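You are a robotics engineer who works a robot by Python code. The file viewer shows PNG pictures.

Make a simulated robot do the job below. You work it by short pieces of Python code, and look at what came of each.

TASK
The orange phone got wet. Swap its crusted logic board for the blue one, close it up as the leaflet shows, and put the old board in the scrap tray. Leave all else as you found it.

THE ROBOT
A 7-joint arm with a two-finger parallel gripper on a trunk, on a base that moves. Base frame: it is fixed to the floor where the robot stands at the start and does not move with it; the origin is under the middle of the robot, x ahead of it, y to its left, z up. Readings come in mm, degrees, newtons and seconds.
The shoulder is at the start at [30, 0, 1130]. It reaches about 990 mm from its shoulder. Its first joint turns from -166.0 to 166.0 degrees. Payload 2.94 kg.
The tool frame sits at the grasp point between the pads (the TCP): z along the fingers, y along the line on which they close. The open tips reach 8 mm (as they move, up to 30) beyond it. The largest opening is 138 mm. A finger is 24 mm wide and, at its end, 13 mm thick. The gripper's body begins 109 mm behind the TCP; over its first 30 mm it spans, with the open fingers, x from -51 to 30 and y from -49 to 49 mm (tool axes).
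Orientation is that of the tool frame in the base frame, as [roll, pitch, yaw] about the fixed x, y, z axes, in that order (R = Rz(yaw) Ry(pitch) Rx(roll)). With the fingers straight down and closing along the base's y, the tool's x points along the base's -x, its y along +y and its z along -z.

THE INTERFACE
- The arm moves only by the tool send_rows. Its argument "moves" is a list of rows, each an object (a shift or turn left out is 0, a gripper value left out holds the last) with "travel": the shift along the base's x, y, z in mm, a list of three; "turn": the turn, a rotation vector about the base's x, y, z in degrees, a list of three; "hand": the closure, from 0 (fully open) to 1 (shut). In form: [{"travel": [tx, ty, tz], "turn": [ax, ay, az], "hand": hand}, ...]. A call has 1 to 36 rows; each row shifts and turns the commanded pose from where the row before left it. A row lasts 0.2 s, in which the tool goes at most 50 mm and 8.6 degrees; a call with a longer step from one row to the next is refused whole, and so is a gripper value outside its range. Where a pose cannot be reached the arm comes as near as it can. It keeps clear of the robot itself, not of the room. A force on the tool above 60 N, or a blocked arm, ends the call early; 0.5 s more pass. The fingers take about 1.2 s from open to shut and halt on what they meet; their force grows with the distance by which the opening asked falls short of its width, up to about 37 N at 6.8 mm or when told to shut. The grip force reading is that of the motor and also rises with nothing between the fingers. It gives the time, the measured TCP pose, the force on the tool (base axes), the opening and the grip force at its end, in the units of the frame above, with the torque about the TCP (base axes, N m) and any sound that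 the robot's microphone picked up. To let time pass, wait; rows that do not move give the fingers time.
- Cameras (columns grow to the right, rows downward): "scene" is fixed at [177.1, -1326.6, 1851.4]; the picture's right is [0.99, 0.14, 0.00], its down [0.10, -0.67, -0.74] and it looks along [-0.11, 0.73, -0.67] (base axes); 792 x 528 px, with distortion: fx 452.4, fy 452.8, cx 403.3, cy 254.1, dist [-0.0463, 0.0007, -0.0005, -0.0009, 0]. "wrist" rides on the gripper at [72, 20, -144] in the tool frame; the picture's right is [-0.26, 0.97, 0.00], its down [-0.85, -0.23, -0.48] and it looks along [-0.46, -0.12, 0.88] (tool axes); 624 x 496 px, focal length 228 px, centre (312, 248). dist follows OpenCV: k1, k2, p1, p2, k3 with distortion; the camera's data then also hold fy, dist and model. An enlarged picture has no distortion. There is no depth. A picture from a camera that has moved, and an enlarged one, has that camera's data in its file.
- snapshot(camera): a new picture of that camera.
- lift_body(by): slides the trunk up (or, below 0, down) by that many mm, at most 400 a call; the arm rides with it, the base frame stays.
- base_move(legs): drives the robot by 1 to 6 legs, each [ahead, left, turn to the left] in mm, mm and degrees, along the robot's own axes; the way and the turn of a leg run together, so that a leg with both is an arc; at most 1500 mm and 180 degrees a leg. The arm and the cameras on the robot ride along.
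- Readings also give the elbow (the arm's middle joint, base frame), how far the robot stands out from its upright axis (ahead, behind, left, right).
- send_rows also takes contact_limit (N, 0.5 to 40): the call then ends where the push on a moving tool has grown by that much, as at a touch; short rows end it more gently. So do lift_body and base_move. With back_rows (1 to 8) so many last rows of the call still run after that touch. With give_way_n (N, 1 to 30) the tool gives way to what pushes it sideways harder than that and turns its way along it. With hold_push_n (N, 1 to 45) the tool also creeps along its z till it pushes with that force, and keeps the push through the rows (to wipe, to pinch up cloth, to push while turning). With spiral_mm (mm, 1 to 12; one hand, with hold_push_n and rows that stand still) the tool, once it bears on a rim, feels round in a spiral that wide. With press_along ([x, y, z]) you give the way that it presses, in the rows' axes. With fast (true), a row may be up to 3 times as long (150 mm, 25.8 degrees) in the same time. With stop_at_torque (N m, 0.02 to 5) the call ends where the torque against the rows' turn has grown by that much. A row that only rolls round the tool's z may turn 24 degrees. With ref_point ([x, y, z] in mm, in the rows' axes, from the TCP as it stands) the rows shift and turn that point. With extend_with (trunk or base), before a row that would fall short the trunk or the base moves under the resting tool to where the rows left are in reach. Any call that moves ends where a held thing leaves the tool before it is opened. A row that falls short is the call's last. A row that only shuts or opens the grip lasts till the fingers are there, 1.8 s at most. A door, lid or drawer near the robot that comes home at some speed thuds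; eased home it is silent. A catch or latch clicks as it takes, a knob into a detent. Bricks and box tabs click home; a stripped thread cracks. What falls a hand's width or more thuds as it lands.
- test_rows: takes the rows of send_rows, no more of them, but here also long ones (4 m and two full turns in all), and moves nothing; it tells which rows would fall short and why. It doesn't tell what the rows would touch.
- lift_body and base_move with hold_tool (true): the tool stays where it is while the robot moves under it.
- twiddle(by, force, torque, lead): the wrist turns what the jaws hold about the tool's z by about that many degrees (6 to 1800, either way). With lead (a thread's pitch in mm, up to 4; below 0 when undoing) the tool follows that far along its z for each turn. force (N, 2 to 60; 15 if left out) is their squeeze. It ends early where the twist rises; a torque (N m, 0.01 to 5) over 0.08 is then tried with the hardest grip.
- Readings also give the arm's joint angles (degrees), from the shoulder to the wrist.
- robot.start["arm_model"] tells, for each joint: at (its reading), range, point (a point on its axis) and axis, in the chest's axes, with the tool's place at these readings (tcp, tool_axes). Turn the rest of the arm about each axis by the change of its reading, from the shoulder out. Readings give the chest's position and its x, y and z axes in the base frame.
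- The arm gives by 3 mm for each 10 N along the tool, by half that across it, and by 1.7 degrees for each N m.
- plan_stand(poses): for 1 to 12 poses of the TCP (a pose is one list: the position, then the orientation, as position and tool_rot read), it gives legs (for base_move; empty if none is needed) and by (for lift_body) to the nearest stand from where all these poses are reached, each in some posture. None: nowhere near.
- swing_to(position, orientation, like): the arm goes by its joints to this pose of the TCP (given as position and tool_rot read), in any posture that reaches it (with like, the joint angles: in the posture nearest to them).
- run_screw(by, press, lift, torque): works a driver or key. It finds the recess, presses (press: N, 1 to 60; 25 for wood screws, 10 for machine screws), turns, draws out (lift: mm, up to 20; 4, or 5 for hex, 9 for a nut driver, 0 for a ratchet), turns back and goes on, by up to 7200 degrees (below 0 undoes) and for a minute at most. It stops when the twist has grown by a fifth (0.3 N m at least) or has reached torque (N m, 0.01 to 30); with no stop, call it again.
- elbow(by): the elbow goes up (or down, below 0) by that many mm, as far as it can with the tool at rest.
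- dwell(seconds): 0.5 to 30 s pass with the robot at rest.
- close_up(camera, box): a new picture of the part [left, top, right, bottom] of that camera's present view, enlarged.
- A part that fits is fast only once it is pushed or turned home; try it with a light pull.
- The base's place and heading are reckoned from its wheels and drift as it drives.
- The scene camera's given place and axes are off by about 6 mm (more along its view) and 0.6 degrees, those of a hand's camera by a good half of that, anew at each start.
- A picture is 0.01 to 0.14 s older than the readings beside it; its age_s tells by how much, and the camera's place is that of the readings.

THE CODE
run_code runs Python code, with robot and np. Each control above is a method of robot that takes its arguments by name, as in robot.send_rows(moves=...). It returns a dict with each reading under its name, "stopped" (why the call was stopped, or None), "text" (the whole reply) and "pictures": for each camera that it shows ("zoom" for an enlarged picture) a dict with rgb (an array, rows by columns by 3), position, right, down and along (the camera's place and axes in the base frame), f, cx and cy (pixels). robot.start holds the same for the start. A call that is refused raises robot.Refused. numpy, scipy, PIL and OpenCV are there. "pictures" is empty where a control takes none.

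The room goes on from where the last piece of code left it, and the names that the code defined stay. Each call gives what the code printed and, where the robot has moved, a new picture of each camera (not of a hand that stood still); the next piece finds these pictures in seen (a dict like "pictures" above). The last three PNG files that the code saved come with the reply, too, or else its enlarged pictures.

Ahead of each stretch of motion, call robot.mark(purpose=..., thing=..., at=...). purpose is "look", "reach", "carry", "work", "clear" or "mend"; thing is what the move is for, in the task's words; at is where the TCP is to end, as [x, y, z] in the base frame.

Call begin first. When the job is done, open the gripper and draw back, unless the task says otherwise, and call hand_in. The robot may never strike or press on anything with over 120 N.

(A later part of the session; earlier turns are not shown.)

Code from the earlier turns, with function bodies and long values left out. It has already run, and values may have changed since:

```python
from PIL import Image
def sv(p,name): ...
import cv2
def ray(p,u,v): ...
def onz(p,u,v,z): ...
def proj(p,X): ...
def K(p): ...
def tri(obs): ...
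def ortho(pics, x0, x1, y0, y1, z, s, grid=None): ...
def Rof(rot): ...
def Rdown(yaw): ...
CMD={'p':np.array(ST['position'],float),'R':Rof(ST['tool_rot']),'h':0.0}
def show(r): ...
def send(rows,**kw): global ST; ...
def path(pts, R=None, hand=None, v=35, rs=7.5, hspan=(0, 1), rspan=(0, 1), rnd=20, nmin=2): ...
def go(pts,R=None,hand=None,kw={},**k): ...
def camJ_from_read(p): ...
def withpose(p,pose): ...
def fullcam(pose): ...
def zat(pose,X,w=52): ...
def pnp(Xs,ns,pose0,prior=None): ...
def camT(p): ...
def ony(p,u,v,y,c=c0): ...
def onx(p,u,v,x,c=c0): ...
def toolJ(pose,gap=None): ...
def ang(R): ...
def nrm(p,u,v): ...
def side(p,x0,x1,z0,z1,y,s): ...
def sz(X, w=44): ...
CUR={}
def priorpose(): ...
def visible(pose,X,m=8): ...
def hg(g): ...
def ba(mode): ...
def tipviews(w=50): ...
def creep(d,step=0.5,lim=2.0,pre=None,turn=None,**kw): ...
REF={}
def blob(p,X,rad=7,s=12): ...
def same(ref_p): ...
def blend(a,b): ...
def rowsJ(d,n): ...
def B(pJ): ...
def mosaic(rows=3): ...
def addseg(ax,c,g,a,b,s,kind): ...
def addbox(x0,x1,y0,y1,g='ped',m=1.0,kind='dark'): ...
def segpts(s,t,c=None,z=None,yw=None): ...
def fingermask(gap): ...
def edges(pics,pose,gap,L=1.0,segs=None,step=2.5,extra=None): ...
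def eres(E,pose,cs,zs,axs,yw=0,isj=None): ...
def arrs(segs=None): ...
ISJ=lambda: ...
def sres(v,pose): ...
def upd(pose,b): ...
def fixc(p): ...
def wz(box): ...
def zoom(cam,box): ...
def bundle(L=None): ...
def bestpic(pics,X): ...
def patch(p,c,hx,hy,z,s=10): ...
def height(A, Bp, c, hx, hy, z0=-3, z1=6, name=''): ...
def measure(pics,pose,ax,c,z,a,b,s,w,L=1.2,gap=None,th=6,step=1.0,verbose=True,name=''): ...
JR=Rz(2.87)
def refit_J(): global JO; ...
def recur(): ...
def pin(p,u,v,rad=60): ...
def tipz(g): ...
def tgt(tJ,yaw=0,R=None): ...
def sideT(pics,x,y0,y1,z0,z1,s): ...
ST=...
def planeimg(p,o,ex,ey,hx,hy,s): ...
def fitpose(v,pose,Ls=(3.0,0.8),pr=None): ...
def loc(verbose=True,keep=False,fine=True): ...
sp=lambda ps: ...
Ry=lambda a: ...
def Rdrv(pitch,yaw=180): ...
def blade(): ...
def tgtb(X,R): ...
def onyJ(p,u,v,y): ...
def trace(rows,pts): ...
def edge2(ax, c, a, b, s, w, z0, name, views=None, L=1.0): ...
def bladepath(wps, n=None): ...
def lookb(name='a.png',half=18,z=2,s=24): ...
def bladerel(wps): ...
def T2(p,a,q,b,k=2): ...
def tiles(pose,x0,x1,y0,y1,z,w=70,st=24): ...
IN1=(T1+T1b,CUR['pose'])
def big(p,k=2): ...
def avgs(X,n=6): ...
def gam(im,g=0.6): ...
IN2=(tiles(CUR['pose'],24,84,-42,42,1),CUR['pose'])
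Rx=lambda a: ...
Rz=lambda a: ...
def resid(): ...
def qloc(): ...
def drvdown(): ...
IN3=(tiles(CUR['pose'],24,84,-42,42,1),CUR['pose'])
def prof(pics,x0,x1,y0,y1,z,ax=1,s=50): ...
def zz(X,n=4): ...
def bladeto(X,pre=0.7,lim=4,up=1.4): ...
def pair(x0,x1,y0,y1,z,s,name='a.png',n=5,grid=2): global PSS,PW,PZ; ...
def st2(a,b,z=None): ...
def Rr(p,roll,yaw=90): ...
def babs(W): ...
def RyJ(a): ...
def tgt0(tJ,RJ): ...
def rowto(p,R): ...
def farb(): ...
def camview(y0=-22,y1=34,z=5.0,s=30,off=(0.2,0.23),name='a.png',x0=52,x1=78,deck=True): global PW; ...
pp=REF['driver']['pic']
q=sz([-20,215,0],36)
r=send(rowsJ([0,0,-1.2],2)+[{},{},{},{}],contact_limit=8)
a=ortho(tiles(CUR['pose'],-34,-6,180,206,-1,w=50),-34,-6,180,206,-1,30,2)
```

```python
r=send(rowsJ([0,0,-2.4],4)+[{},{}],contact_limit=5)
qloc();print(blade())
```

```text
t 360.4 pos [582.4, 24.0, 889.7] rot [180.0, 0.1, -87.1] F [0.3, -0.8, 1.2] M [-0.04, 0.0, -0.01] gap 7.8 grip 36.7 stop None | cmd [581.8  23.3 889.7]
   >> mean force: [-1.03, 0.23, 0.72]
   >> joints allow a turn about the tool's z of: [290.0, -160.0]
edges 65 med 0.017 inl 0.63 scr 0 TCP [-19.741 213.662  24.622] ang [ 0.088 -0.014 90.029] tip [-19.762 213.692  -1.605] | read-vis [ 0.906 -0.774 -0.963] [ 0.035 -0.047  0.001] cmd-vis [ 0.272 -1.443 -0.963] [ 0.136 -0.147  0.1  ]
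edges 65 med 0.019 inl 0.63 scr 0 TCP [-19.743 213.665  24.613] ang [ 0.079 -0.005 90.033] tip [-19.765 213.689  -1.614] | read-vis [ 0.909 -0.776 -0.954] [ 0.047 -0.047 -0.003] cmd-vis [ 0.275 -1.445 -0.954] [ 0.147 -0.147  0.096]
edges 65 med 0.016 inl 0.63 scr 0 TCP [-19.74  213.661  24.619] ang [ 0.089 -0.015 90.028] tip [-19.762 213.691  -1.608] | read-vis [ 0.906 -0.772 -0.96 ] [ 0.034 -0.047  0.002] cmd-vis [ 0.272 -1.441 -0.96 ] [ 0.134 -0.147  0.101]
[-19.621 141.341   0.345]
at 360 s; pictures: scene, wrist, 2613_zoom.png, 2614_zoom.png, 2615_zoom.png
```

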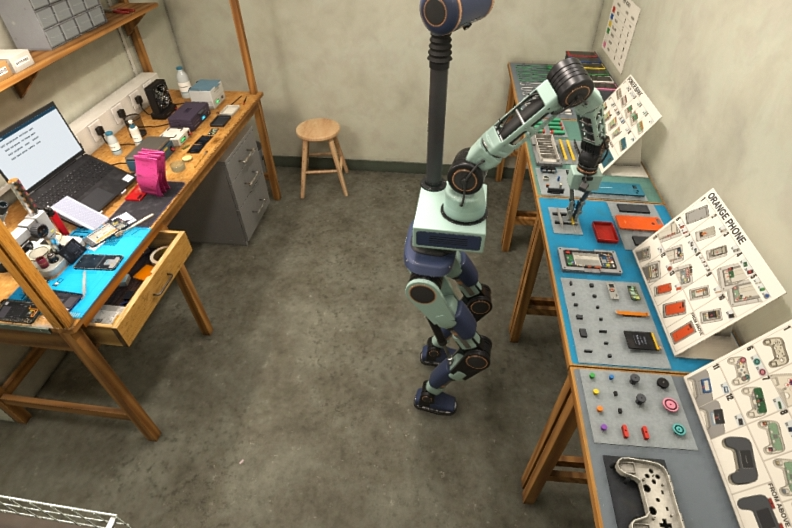

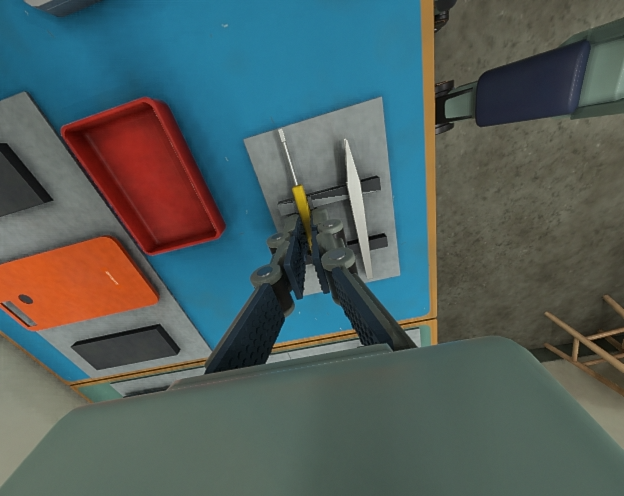

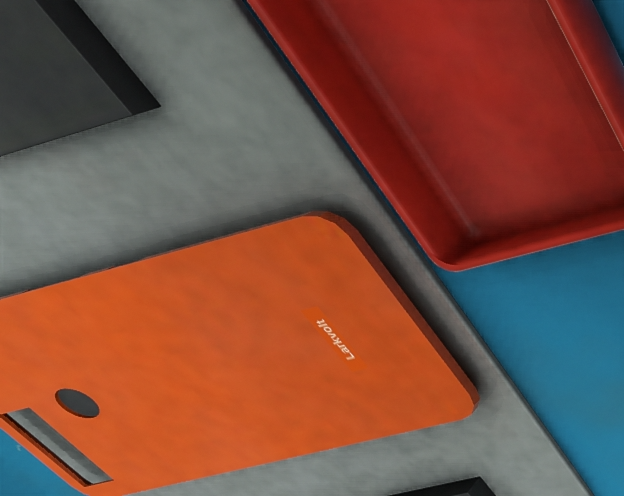

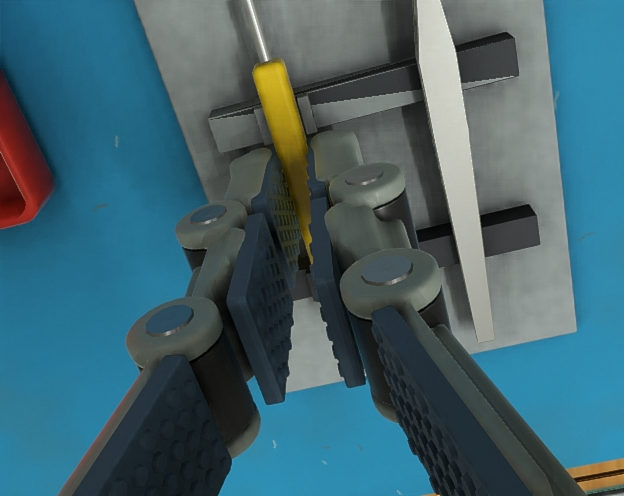

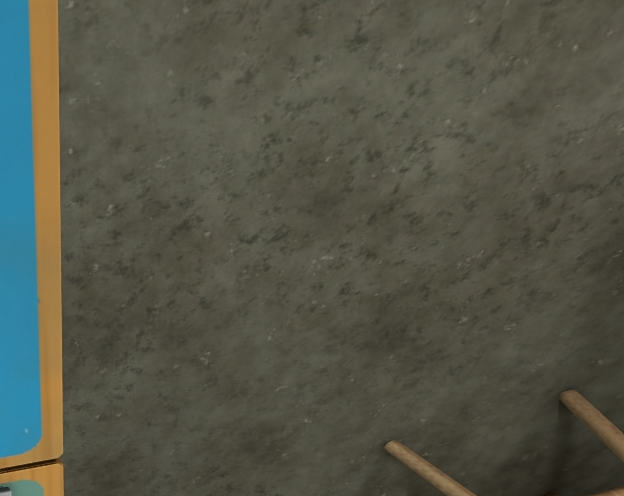

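```python
robot.mark(purpose='clear',thing='flat driver',at=(CMD['p']+[0,0,30]).tolist())
send([dict(hand=hg(13)),dict(hand=hg(19)),{}])
Rf=Rdown(0.3);p,R=tgt0(np.array([116.3,-214.1,25.06+9]),Rf)
rows=path([CMD['p']+[0,0,55],p+JR@np.array([-20,40,45]),p],R,hand=hg(22),v=45,rs=8,rnd=45,rspan=(0.12,0.88),hspan=(0.3,0.6))+[{},{}]
print(robot.test_rows(moves=rows)['text'][:200],len(rows))
robot.mark(purpose='reach',thing='flex cable',at=(p-[0,0,9]).tolist())
send(rows)
qloc()
T=tiles(CUR['pose'],24,136,-228,-200,-1,w=70,st=24)
a=ortho(T,24,136,-228,-200,-1.0,15,2);Image.fromarray(gam(np.rot90(a).copy(),0.8)).save('a.png');print(CUR['pose'][0])
q=sz([80,-214,-2],44);sv(q,'b.png')
```

```text
t 361.6 pos [582.3, 23.5, 889.1] rot [180.0, 0.1, -87.1] F [-0.5, 0.6, -0.5] M [-0.02, -0.04, 0.03] gap 18.8 grip 0.1 stop None | cmd [581.8  23.3 889.7]
   >> mean force: [-0.22, -0.19, 0.27]
   >> joints allow a turn about the tool's z of: [290.0, -160.0]
every row is in reach 25
t 366.7 pos [739.6, -396.7, 898.1] rot [-180.0, -0.3, -176.9] F [0.7, -0.4, -0.1] M [0.05, -0.03, 0.02] gap 20.6 grip 0.1 stop None | cmd [ 738.405 -396.906  899.1  ]
   >> mean force: [-0.49, 0.25, 0.23]
   >> joints allow a turn about the tool's z of: [230.0, -180.0]
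edges 60 med 0.032 inl 0.80 scr 1 TCP [ 116.374 -214.599   32.833] ang [0.099 0.202 0.177] tip [ 116.276 -214.551    5.222] | read-vis [ 0.731 -0.556 -0.774] [-0.1    0.098  0.054] cmd-vis [-0.474 -0.701  0.227] [-0.049 -0.152 -0.047]
edges 60 med 0.031 inl 0.80 scr 1 TCP [ 116.369 -214.599   32.836] ang [0.1   0.198 0.176] tip [ 116.273 -214.551    5.225] | read-vis [ 0.736 -0.555 -0.777] [-0.101  0.102  0.054] cmd-vis [-0.469 -0.701  0.224] [-0.05  -0.148 -0.046]
edges 59 med 0.029 inl 0.81 scr 1 TCP [ 116.371 -214.598   32.834] ang [0.099 0.2   0.176] tip [ 116.275 -214.551    5.223] | read-vis [ 0.733 -0.556 -0.774] [-0.1    0.1    0.054] cmd-vis [-0.471 -0.702  0.226] [-0.049 -0.15  -0.046]
[  48.358 -194.026  177.883]
at 367 s; pictures: scene, wrist, a.png, b.png
```

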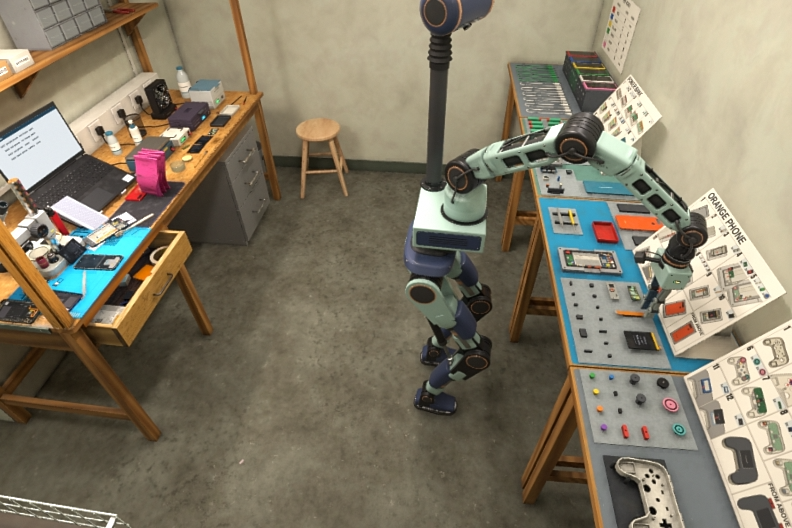

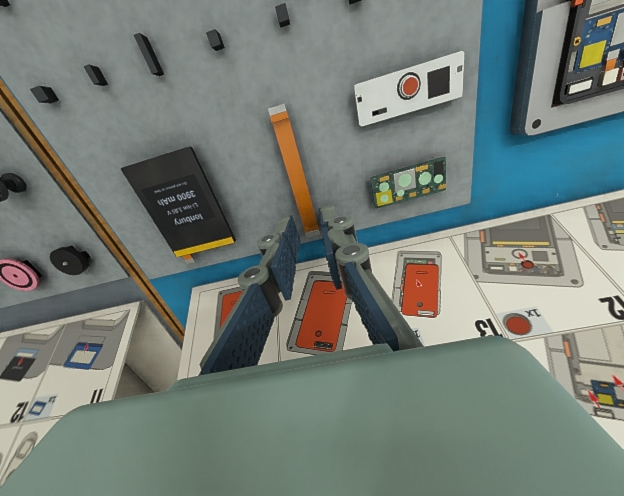

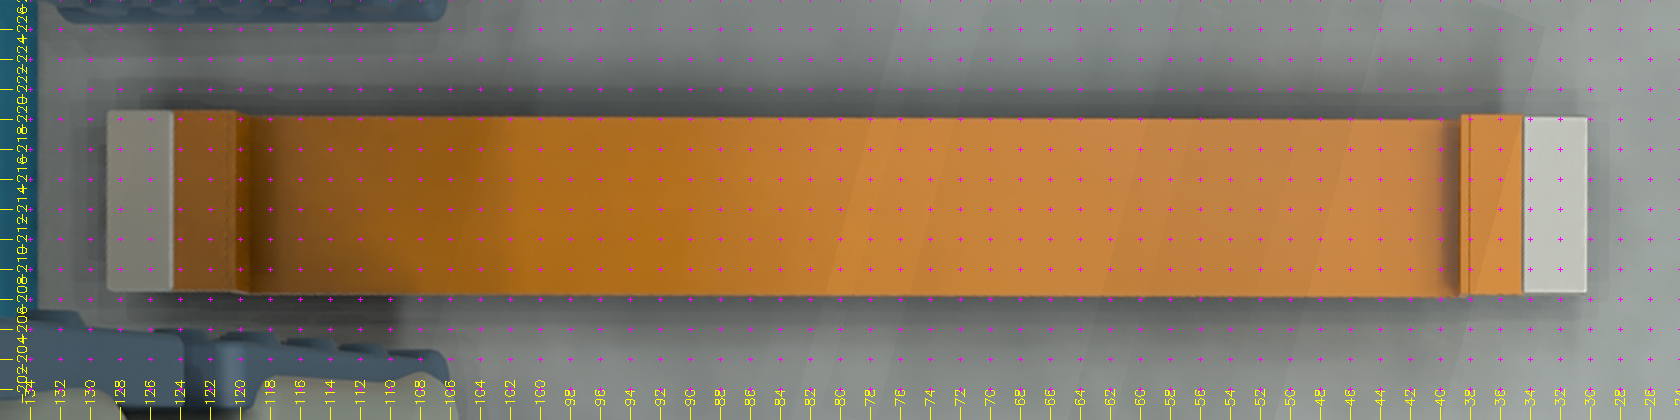

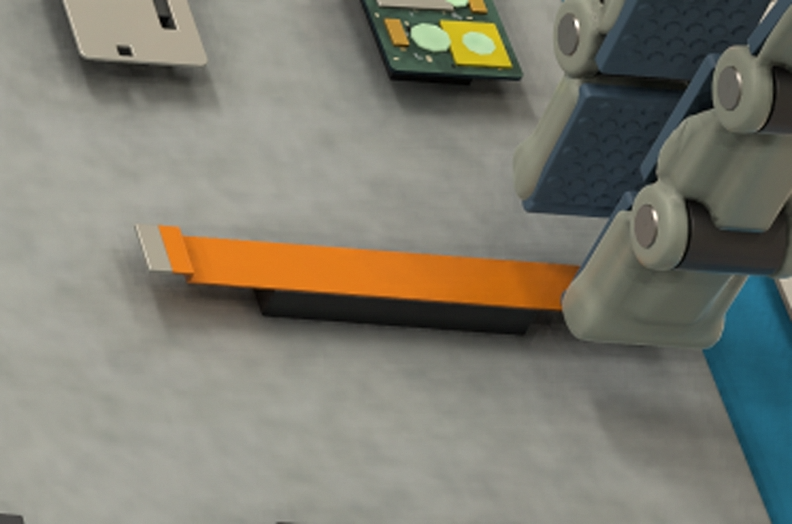

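```python
p,R=tgt([116.9,-212.6,23.2],-0.2)
send(path([p],R,v=3.5,nmin=4)+[{},{}],contact_limit=4)
qloc()
T=tiles(CUR['pose'],24,136,-228,-200,-1,w=70,st=24)
a=ortho(T,24,136,-228,-200,-1.1,15,2);Image.fromarray(gam(np.rot90(a).copy(),0.8)).save('a.png');print(CUR['pose'][0])
```

```text
t 368.3 pos [738.9, -393.4, 890.7] rot [179.9, -0.4, -177.4] F [0.0, -0.1, -0.2] M [0.0, 0.0, -0.04] gap 20.6 grip 0.0 stop None | cmd [ 738.832 -394.883  889.466]
   >> mean force: [0.09, -0.23, -0.41]
   >> joints allow a turn about the tool's z of: [230.0, -180.0]
edges 46 med 0.019 inl 0.87 scr 1 TCP [ 116.851 -212.64    24.609] ang [-0.109  0.243 -0.424] tip [ 116.734 -212.692   -3.002] | read-vis [-0.281  0.817  0.051] [0.211 0.156 0.153] cmd-vis [-0.422 -0.662 -1.183] [ 0.158 -0.193  0.053]
[  49.167 -190.828  169.631]
at 368 s; pictures: scene, wrist, a.png
```

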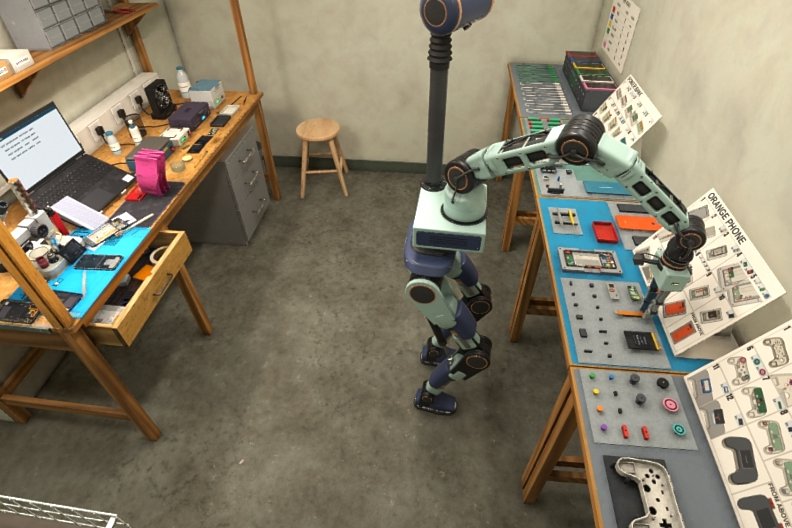

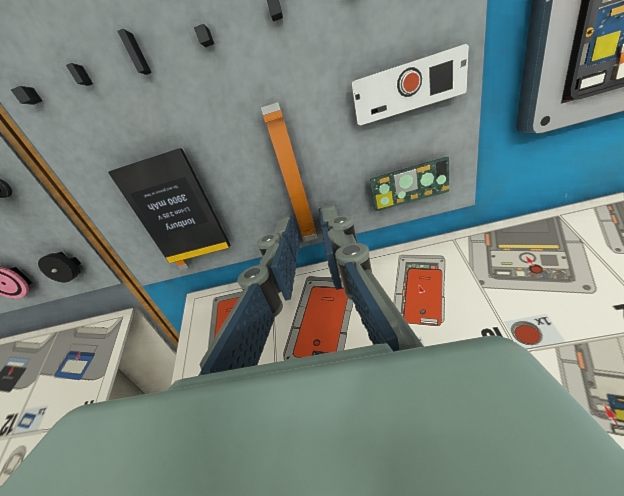

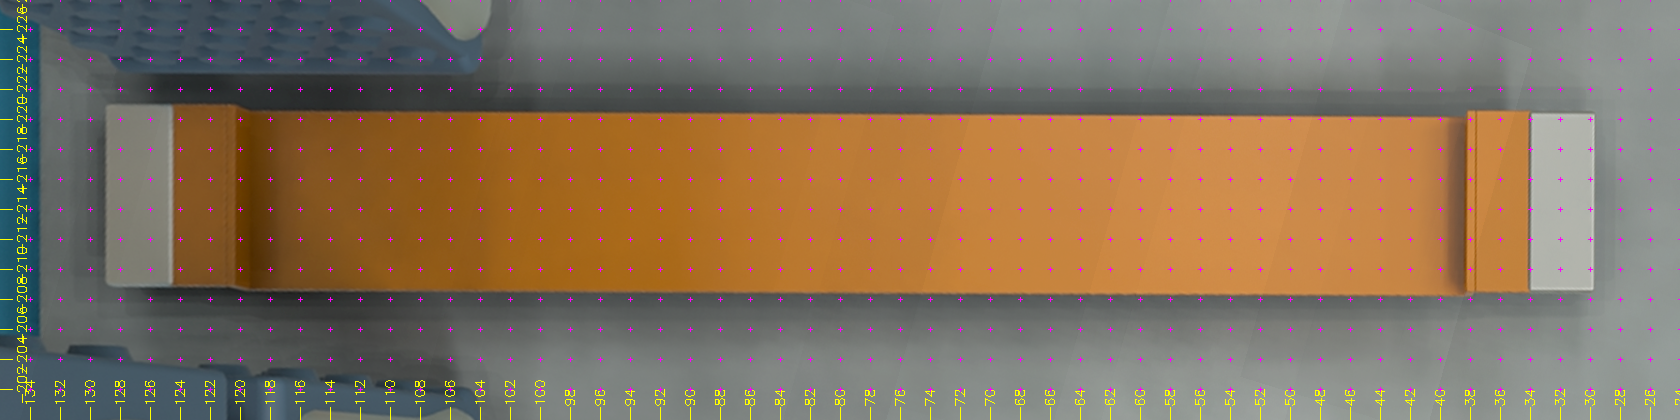

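```python
for nm,IN in (('IN1',IN1),('IN2',IN2),('IN3',IN3)):
    print(nm,[type(x) for x in IN],[len(x) for x in IN])
pics=[x for x in IN3 if isinstance(x,list)][0]
a=ortho(pics,-64,48,-4,24,1.3,15,2)
pics2=REF['flex']['pics'];print(type(pics2),len(pics2))
pics2=pics2 if isinstance(pics2,list) else [x for x in pics2 if isinstance(x,list)][0]
b=ortho(pics2,-64,48,-4,24,1.3,15,2)
Image.fromarray(gam(np.vstack([np.rot90(a),np.rot90(b)]),0.8)).save('a.png');print(pics[0]['position'],pics2[0]['position'])
```

```text
IN1 [<class 'list'>, <class 'tuple'>] [24, 2]
IN2 [<class 'list'>, <class 'tuple'>] [12, 2]
IN3 [<class 'list'>, <class 'tuple'>] [12, 2]
<class 'list'> 2
[ 41.402 -69.034 161.367] [-39.696  30.679 172.219]
at 368 s; pictures: a.png
```

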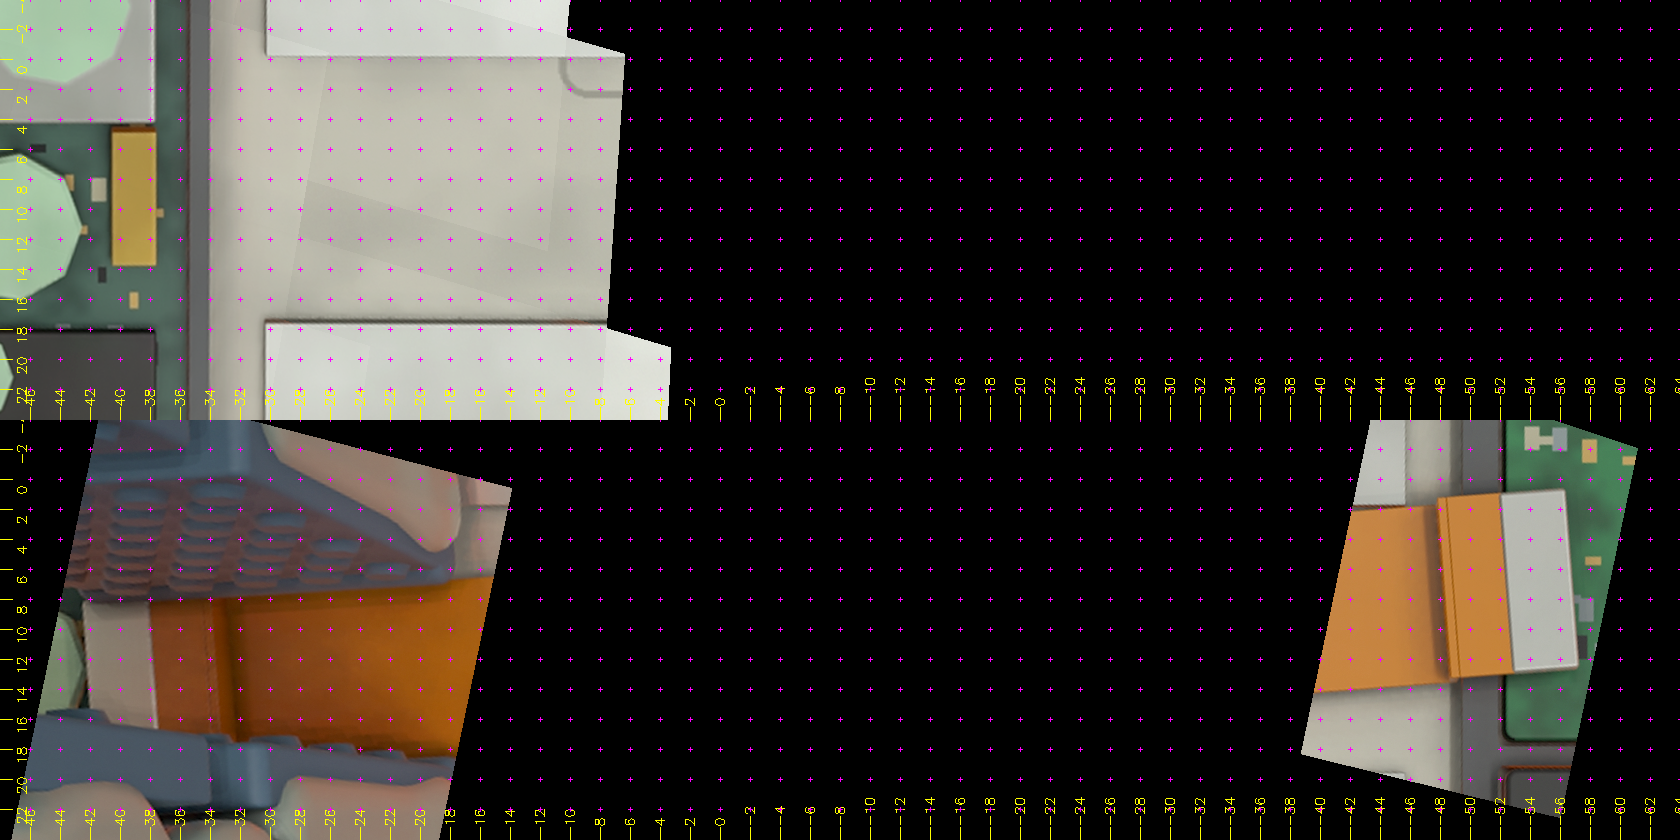

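```python
rows=[dict(travel=(JR@np.array([0,-0.2,-0.45])).tolist(),hand=hg(17)),dict(hand=hg(14.5)),dict(hand=hg(12)),dict(hand=hg(9.2)),{},{}]
send(rows)
qloc()
T=tiles(CUR['pose'],24,136,-228,-200,-1,w=70,st=24)
a=ortho(T,24,136,-228,-200,-1.1,15,2);Image.fromarray(gam(np.rot90(a).copy(),0.8)).save('a.png');print(CUR['pose'][0])
```

```text
t 369.9 pos [738.9, -393.4, 890.9] rot [179.9, -0.4, -177.4] F [0.8, 0.4, -0.1] M [0.02, 0.0, -0.01] gap 12.0 grip 14.4 stop None | cmd [ 738.842 -395.083  889.016]
   >> mean force: [0.17, 0.03, 0.05]
   >> joints allow a turn about the tool's z of: [230.0, -180.0]
edges 47 med 0.018 inl 0.89 scr 1 TCP [ 116.887 -212.604   24.768] ang [-0.115  0.221 -0.417] tip [ 116.784 -212.657   -1.99 ] | read-vis [-0.317  0.781  0.092] [0.217 0.178 0.146] cmd-vis [-0.459 -0.898 -1.791] [ 0.164 -0.171  0.047]
[  49.145 -190.786  169.762]
at 370 s; pictures: scene, wrist, a.png
```

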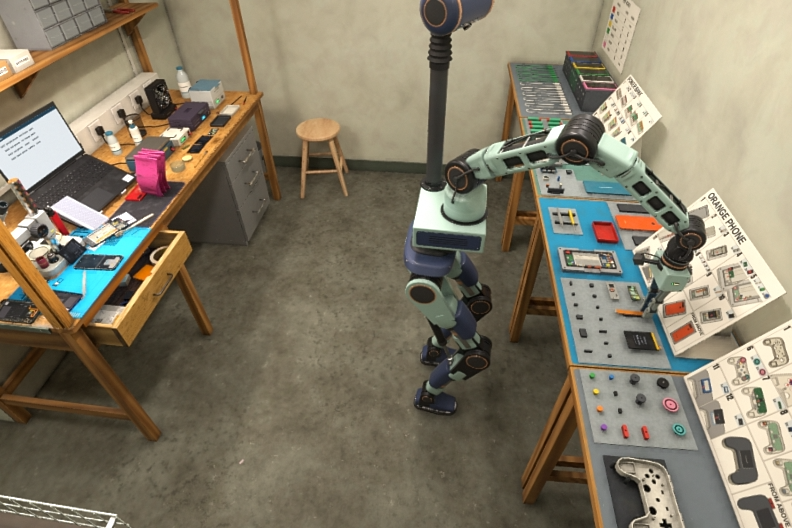

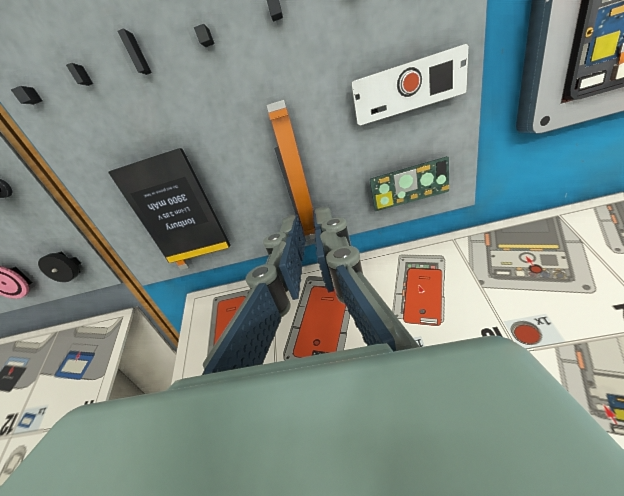

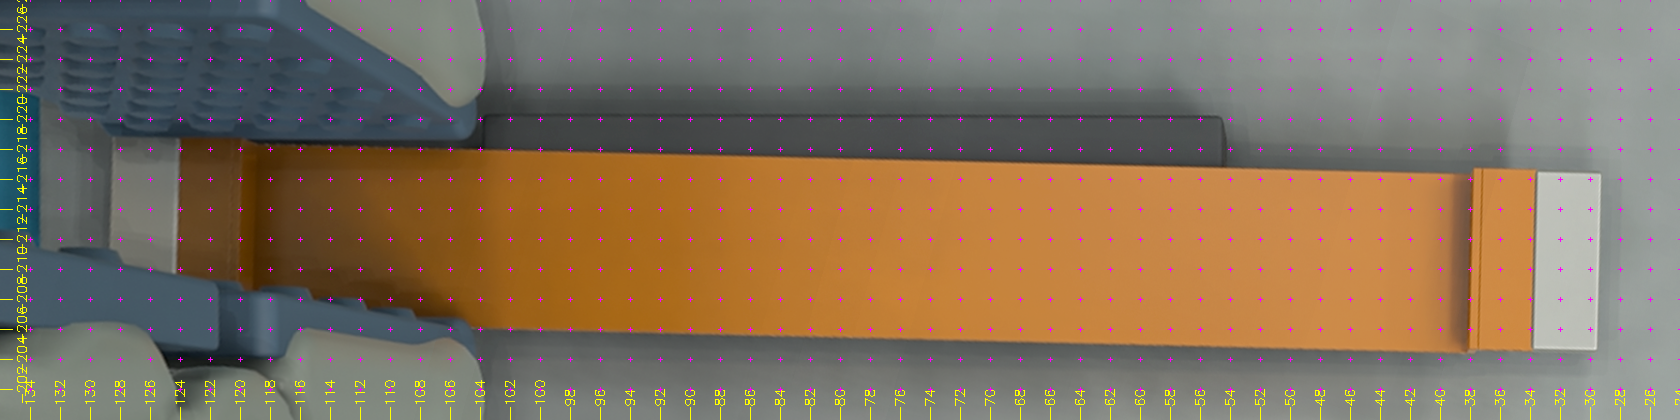

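```python
FF=CUR['R'].T@(np.array([128.1,-212.62,-0.07])-CUR['t']);FN=CUR['R'].T@(np.array([29.5,-210.45,-0.07])-CUR['t']);print(FF,FN)
FXpic=[zat(CUR['pose'],CUR['t']+CUR['R']@FN,50),zat(CUR['pose'],CUR['t']+CUR['R']@FF,50)]
def flexp(): return CUR['t']+CUR['R']@FF,CUR['t']+CUR['R']@FN
dv=Rdown(0)@(FF-FN);ya=-np.degrees(np.arctan2(dv[1],dv[0]));print(ya)
Rf=Rdown(ya);p,R=tgt0(np.array([41.8,9.9,3.0+6.5])-Rf@FF,Rf)
rows=path([CMD['p']+[0,0,34],p+[0,0,22],p],R,v=30,rnd=24,rspan=(0.2,0.8))+[{},{}]
robot.mark(purpose='carry',thing='flex cable',at=(p-[0,0,6.5]).tolist())
send(rows)
qloc();print(flexp())
q=[zat(CUR['pose'],CUR['t']+CUR['R']@FN,50),zat(CUR['pose'],CUR['t']+CUR['R']@FF,50)]
Image.fromarray(np.vstack([np.hstack([FXpic[0]['rgb'],q[0]['rgb']]),np.hstack([FXpic[1]['rgb'],q[1]['rgb']])])).save('b.png')
T=tiles(CUR['pose'],-64,50,-12,32,0,w=64,st=22)
a=ortho(T,-64,50,-12,32,0.3,12,4);Image.fromarray(gam(a,0.8)).save('a.png');print(CUR['pose'][0])
```

```text
[-11.308   0.116  24.794] [87.304  1.569 25.17 ]
0.8441541765781553
t 373.5 pos [641.6, -176.1, 899.4] rot [179.7, -0.2, -176.5] F [0.1, 0.4, -0.6] M [0.02, 0.02, -0.03] gap 12.0 grip 14.4 stop None | cmd [ 641.506 -177.765  899.334]
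   >> mean force: [0.02, 0.61, -0.25]
   >> joints allow a turn about the tool's z of: [230.0, -220.0]
edges 170 med 0.014 inl 0.97 scr 2 TCP [29.746  9.926 33.144] ang [0.288 0.121 0.695] tip [29.688 10.06   6.387] | read-vis [0.527 0.15  0.215] [ 0.011  0.08  -0.065] cmd-vis [ 0.349 -1.508  0.15 ] [-0.237 -0.073 -0.021]
(array([40.998, 10.303,  8.328]), array([-57.625,  10.561,   8.165]))
[-38.649  29.401 178.166]
at 373 s; pictures: scene, wrist, b.png, a.png
```

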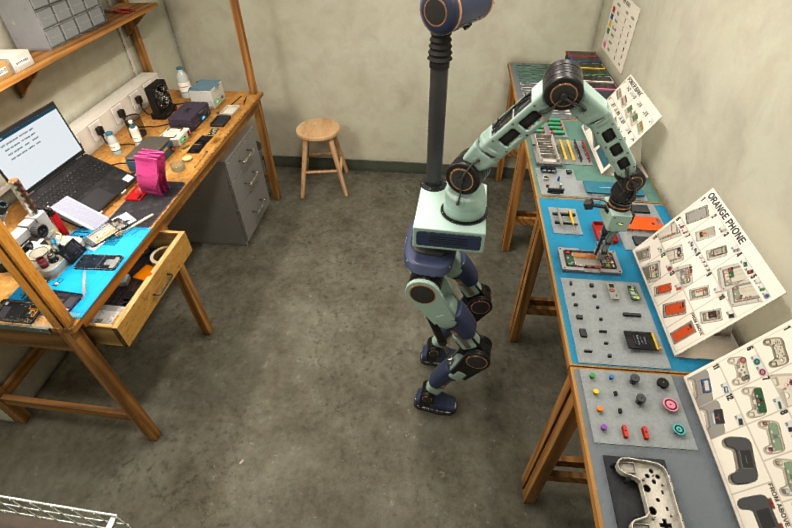

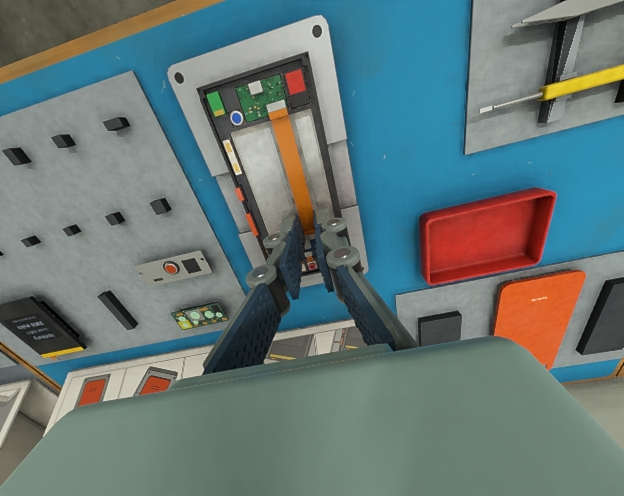

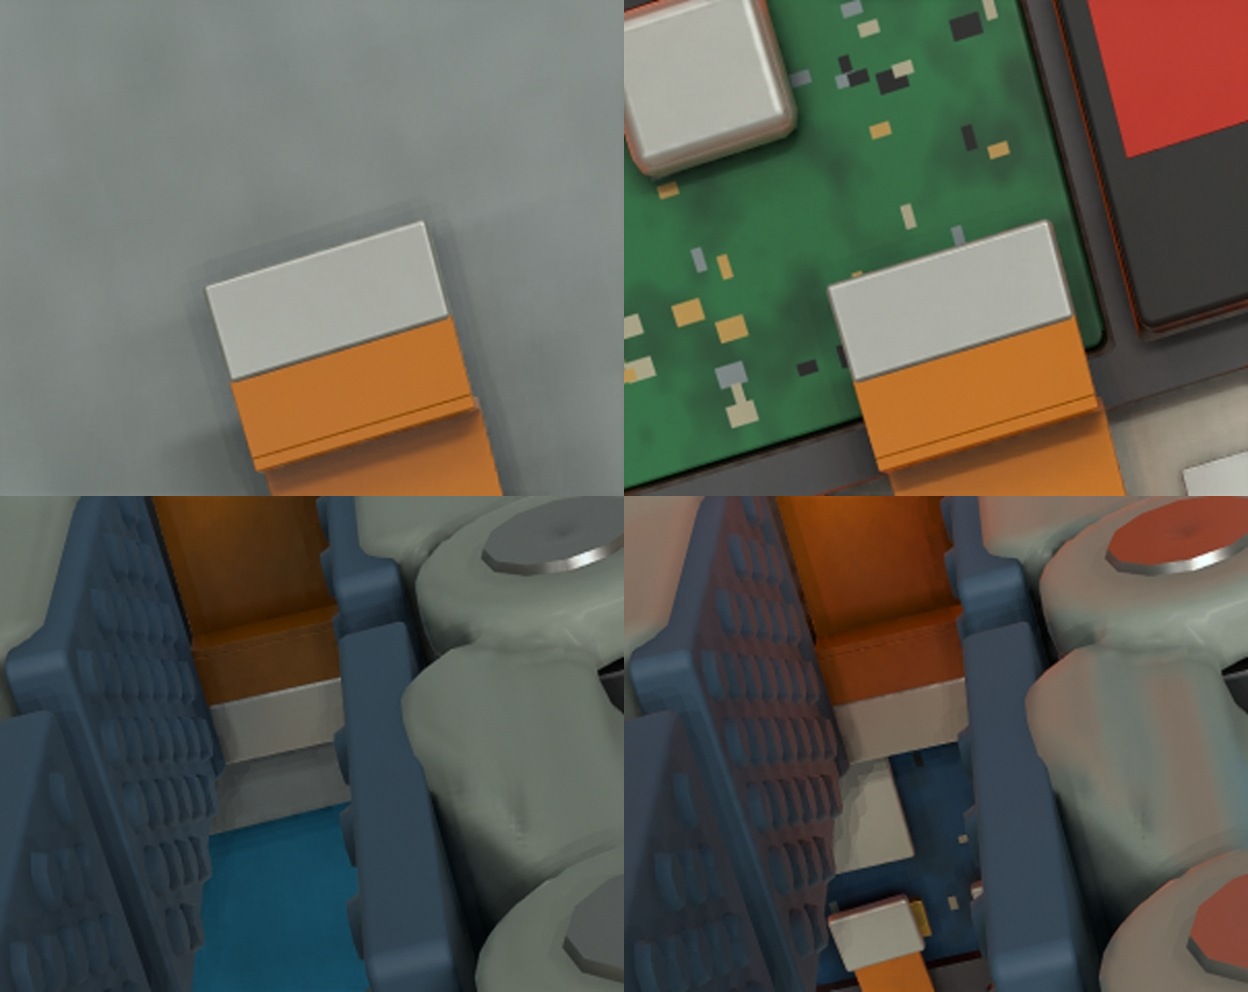

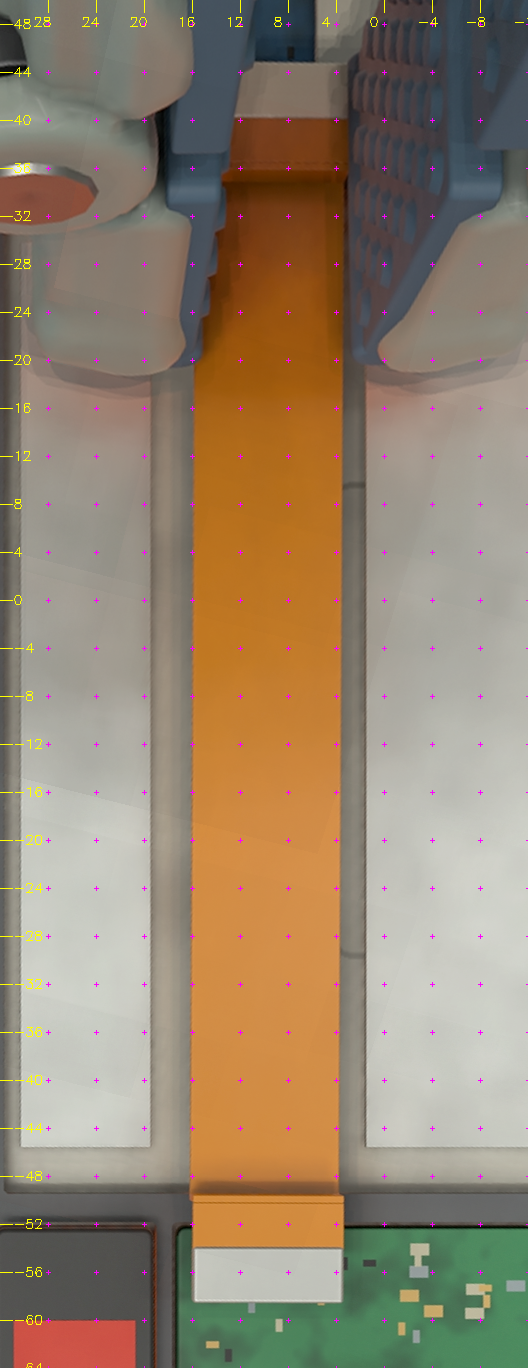

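```python
f,n=flexp();d=np.array([41.5,10.35,3.3])-f
rows=rowsJ([d[0],d[1],d[2]*0.5],2)+rowsJ([0,0,d[2]*0.5],4);rows[0]['turn']=[0,0,0.15]
send(rows+[{},{}],contact_limit=3)
qloc();print(flexp())
def flexview(z=0.3):
    A=ortho(tiles(CUR['pose'],-62,-42,-2,22,1,w=44),-62,-42,-2,22,z,30,2);Bv=ortho(tiles(CUR['pose'],26,46,-2,22,1,w=44),26,46,-2,22,z,30,2)
    Image.fromarray(gam(np.hstack([A,Bv]),0.75)).save('a.png')
flexview()
```

```text
t 375.2 pos [642.0, -176.2, 896.4] rot [179.7, -0.2, -176.5] F [0.5, 0.1, -0.1] M [-0.04, -0.01, 0.0] gap 12.0 grip 14.2 stop None | cmd [ 642.004 -177.693  894.307]
   >> mean force: [0.29, -0.14, 0.02]
   >> joints allow a turn about the tool's z of: [230.0, -220.0]
edges 161 med 0.016 inl 0.98 scr 2 TCP [30.471  9.889 29.26 ] ang [0.28  0.083 0.705] tip [30.431 10.019  2.503] | read-vis [0.196 0.067 1.1  ] [ 0.018  0.119 -0.076] cmd-vis [ 0.126 -1.424 -0.993] [-0.229 -0.035  0.119]
(array([41.74 , 10.265,  4.451]), array([-56.884,  10.505,   4.221]))
at 375 s; pictures: scene, wrist, a.png
```

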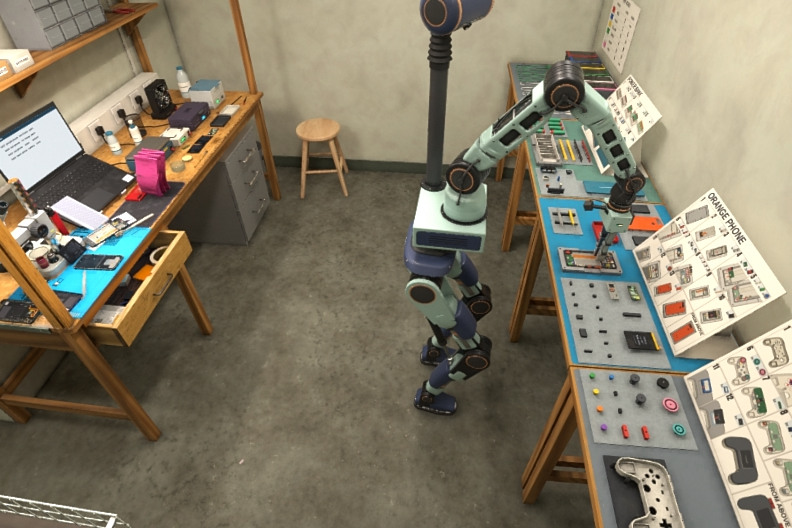

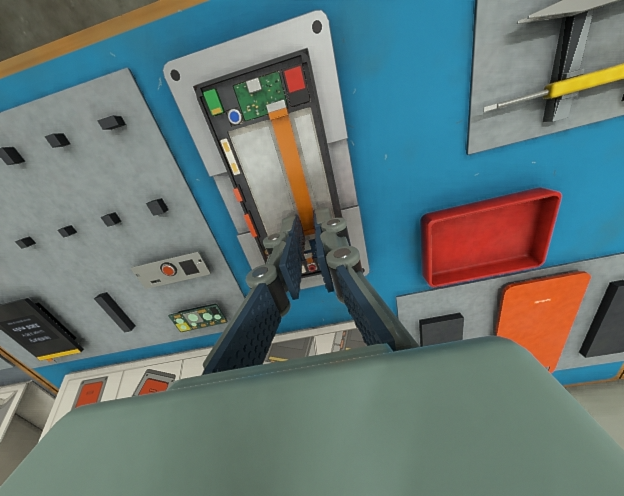

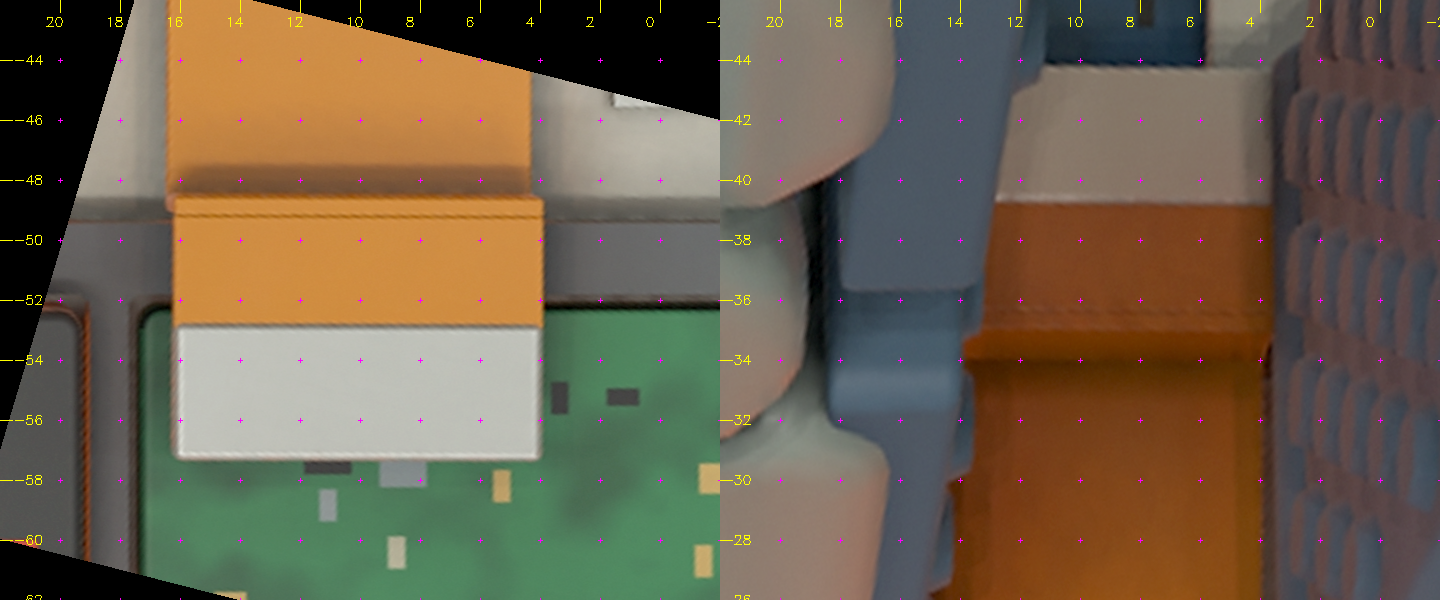

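```python
send(rowsJ([-0.1,0,-1.8],3)+[{},{}],contact_limit=3)
qloc();print(flexp())
flexview()
```

```text
t 376.4 pos [641.9, -176.6, 892.5] rot [179.7, -0.2, -176.5] F [-0.6, -0.4, 0.7] M [-0.02, 0.0, 0.02] gap 12.0 grip 14.1 stop None | cmd [ 641.904 -177.698  892.507]
   >> mean force: [-0.17, 0.07, 0.88]
   >> joints allow a turn about the tool's z of: [230.0, -220.0]
edges 160 med 0.016 inl 0.97 scr 2 TCP [30.545  9.873 27.506] ang [0.274 0.08  0.702] tip [30.507 10.001  0.748] | read-vis [ 0.002 -0.312 -1.046] [ 0.024  0.122 -0.072] cmd-vis [-0.048 -1.408 -1.039] [-0.223 -0.032  0.122]
(array([41.816, 10.245,  2.697]), array([-56.808,  10.492,   2.462]))
at 376 s; pictures: scene, wrist, a.png
```

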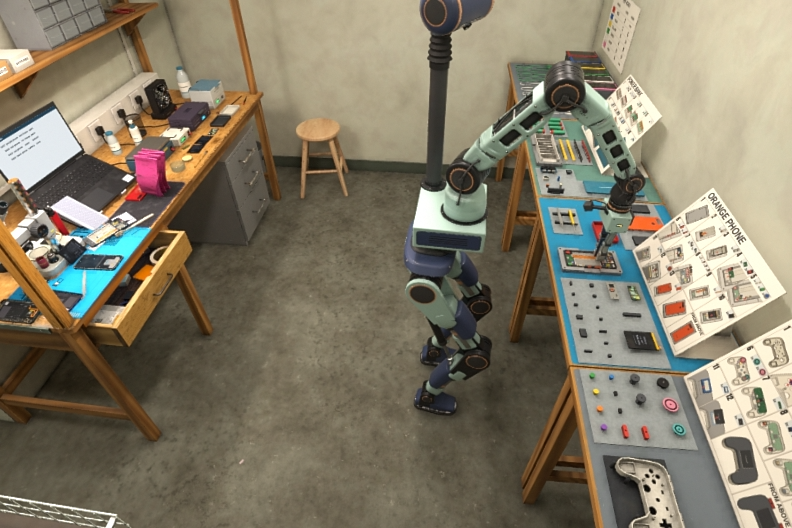

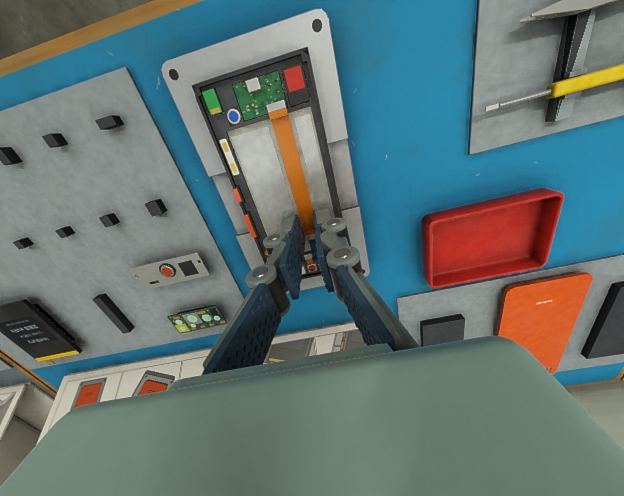

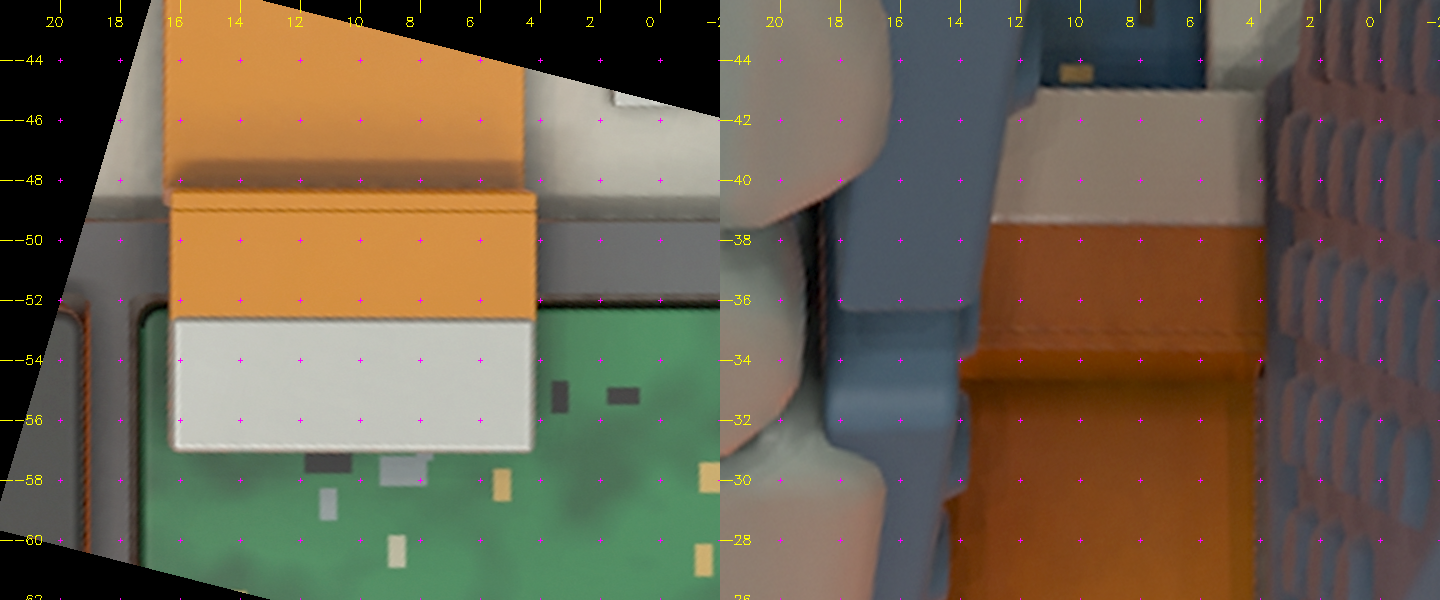

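```python
print(tipz(0))
robot.mark(purpose='clear',thing='flex cable',at=(CMD['p']+[0,0,12]).tolist())
send([dict(hand=hg(15.5)),dict(hand=hg(19)),{}])
qloc();flexview()
PC=np.array([10,0,tipz(0)-0.1]);Rp=Rdrv(15,90)
p,R=tgt(np.array([-7.8,10.4,4.0])-Rp@PC,R=Rp)
rows=path([CMD['p']+JR@np.array([-3,0,17]),p+[0,0,14],p],R,hand=1.0,v=20,rs=8.3,rnd=12,rspan=(0.14,0.9),hspan=(0.25,0.7))+[{}]
T=trace(rows,[[12,13,27],[-12,13,27],[12,-13,27],[-12,-13,27]]);print(np.round(T[:,2::3].min(1),1))
print(robot.test_rows(moves=rows)['text'][:200],len(rows))
```

```text
25.036470323793203
t 377.2 pos [642.6, -176.7, 894.6] rot [179.7, -0.1, -176.5] F [0.1, 1.2, 1.7] M [0.01, 0.0, -0.01] gap 18.6 grip 0.0 stop None | cmd [ 641.904 -177.698  892.507]
   >> mean force: [0.05, 0.55, 1.23]
   >> joints allow a turn about the tool's z of: [230.0, -220.0]
edges 157 med 0.016 inl 0.98 scr 2 TCP [30.568 10.119 28.058] ang [0.274 0.027 0.713] tip [30.555 10.25   0.619] | read-vis [ 0.673 -0.693  0.501] [ 0.025  0.075 -0.083] cmd-vis [-0.072 -1.654 -1.592] [-0.224  0.021  0.111]
[-0.2  0.9  2.5  4.7  7.2 10.1 12.8 14.6 15.  14.7 14.4 14.1 13.9 13.8 13.1 10.8  7.9  5.2  3.   1.3  0.3 -0.1 -0.1]
every row is in reach 23
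at 377 s; pictures: scene, wrist, a.png
```

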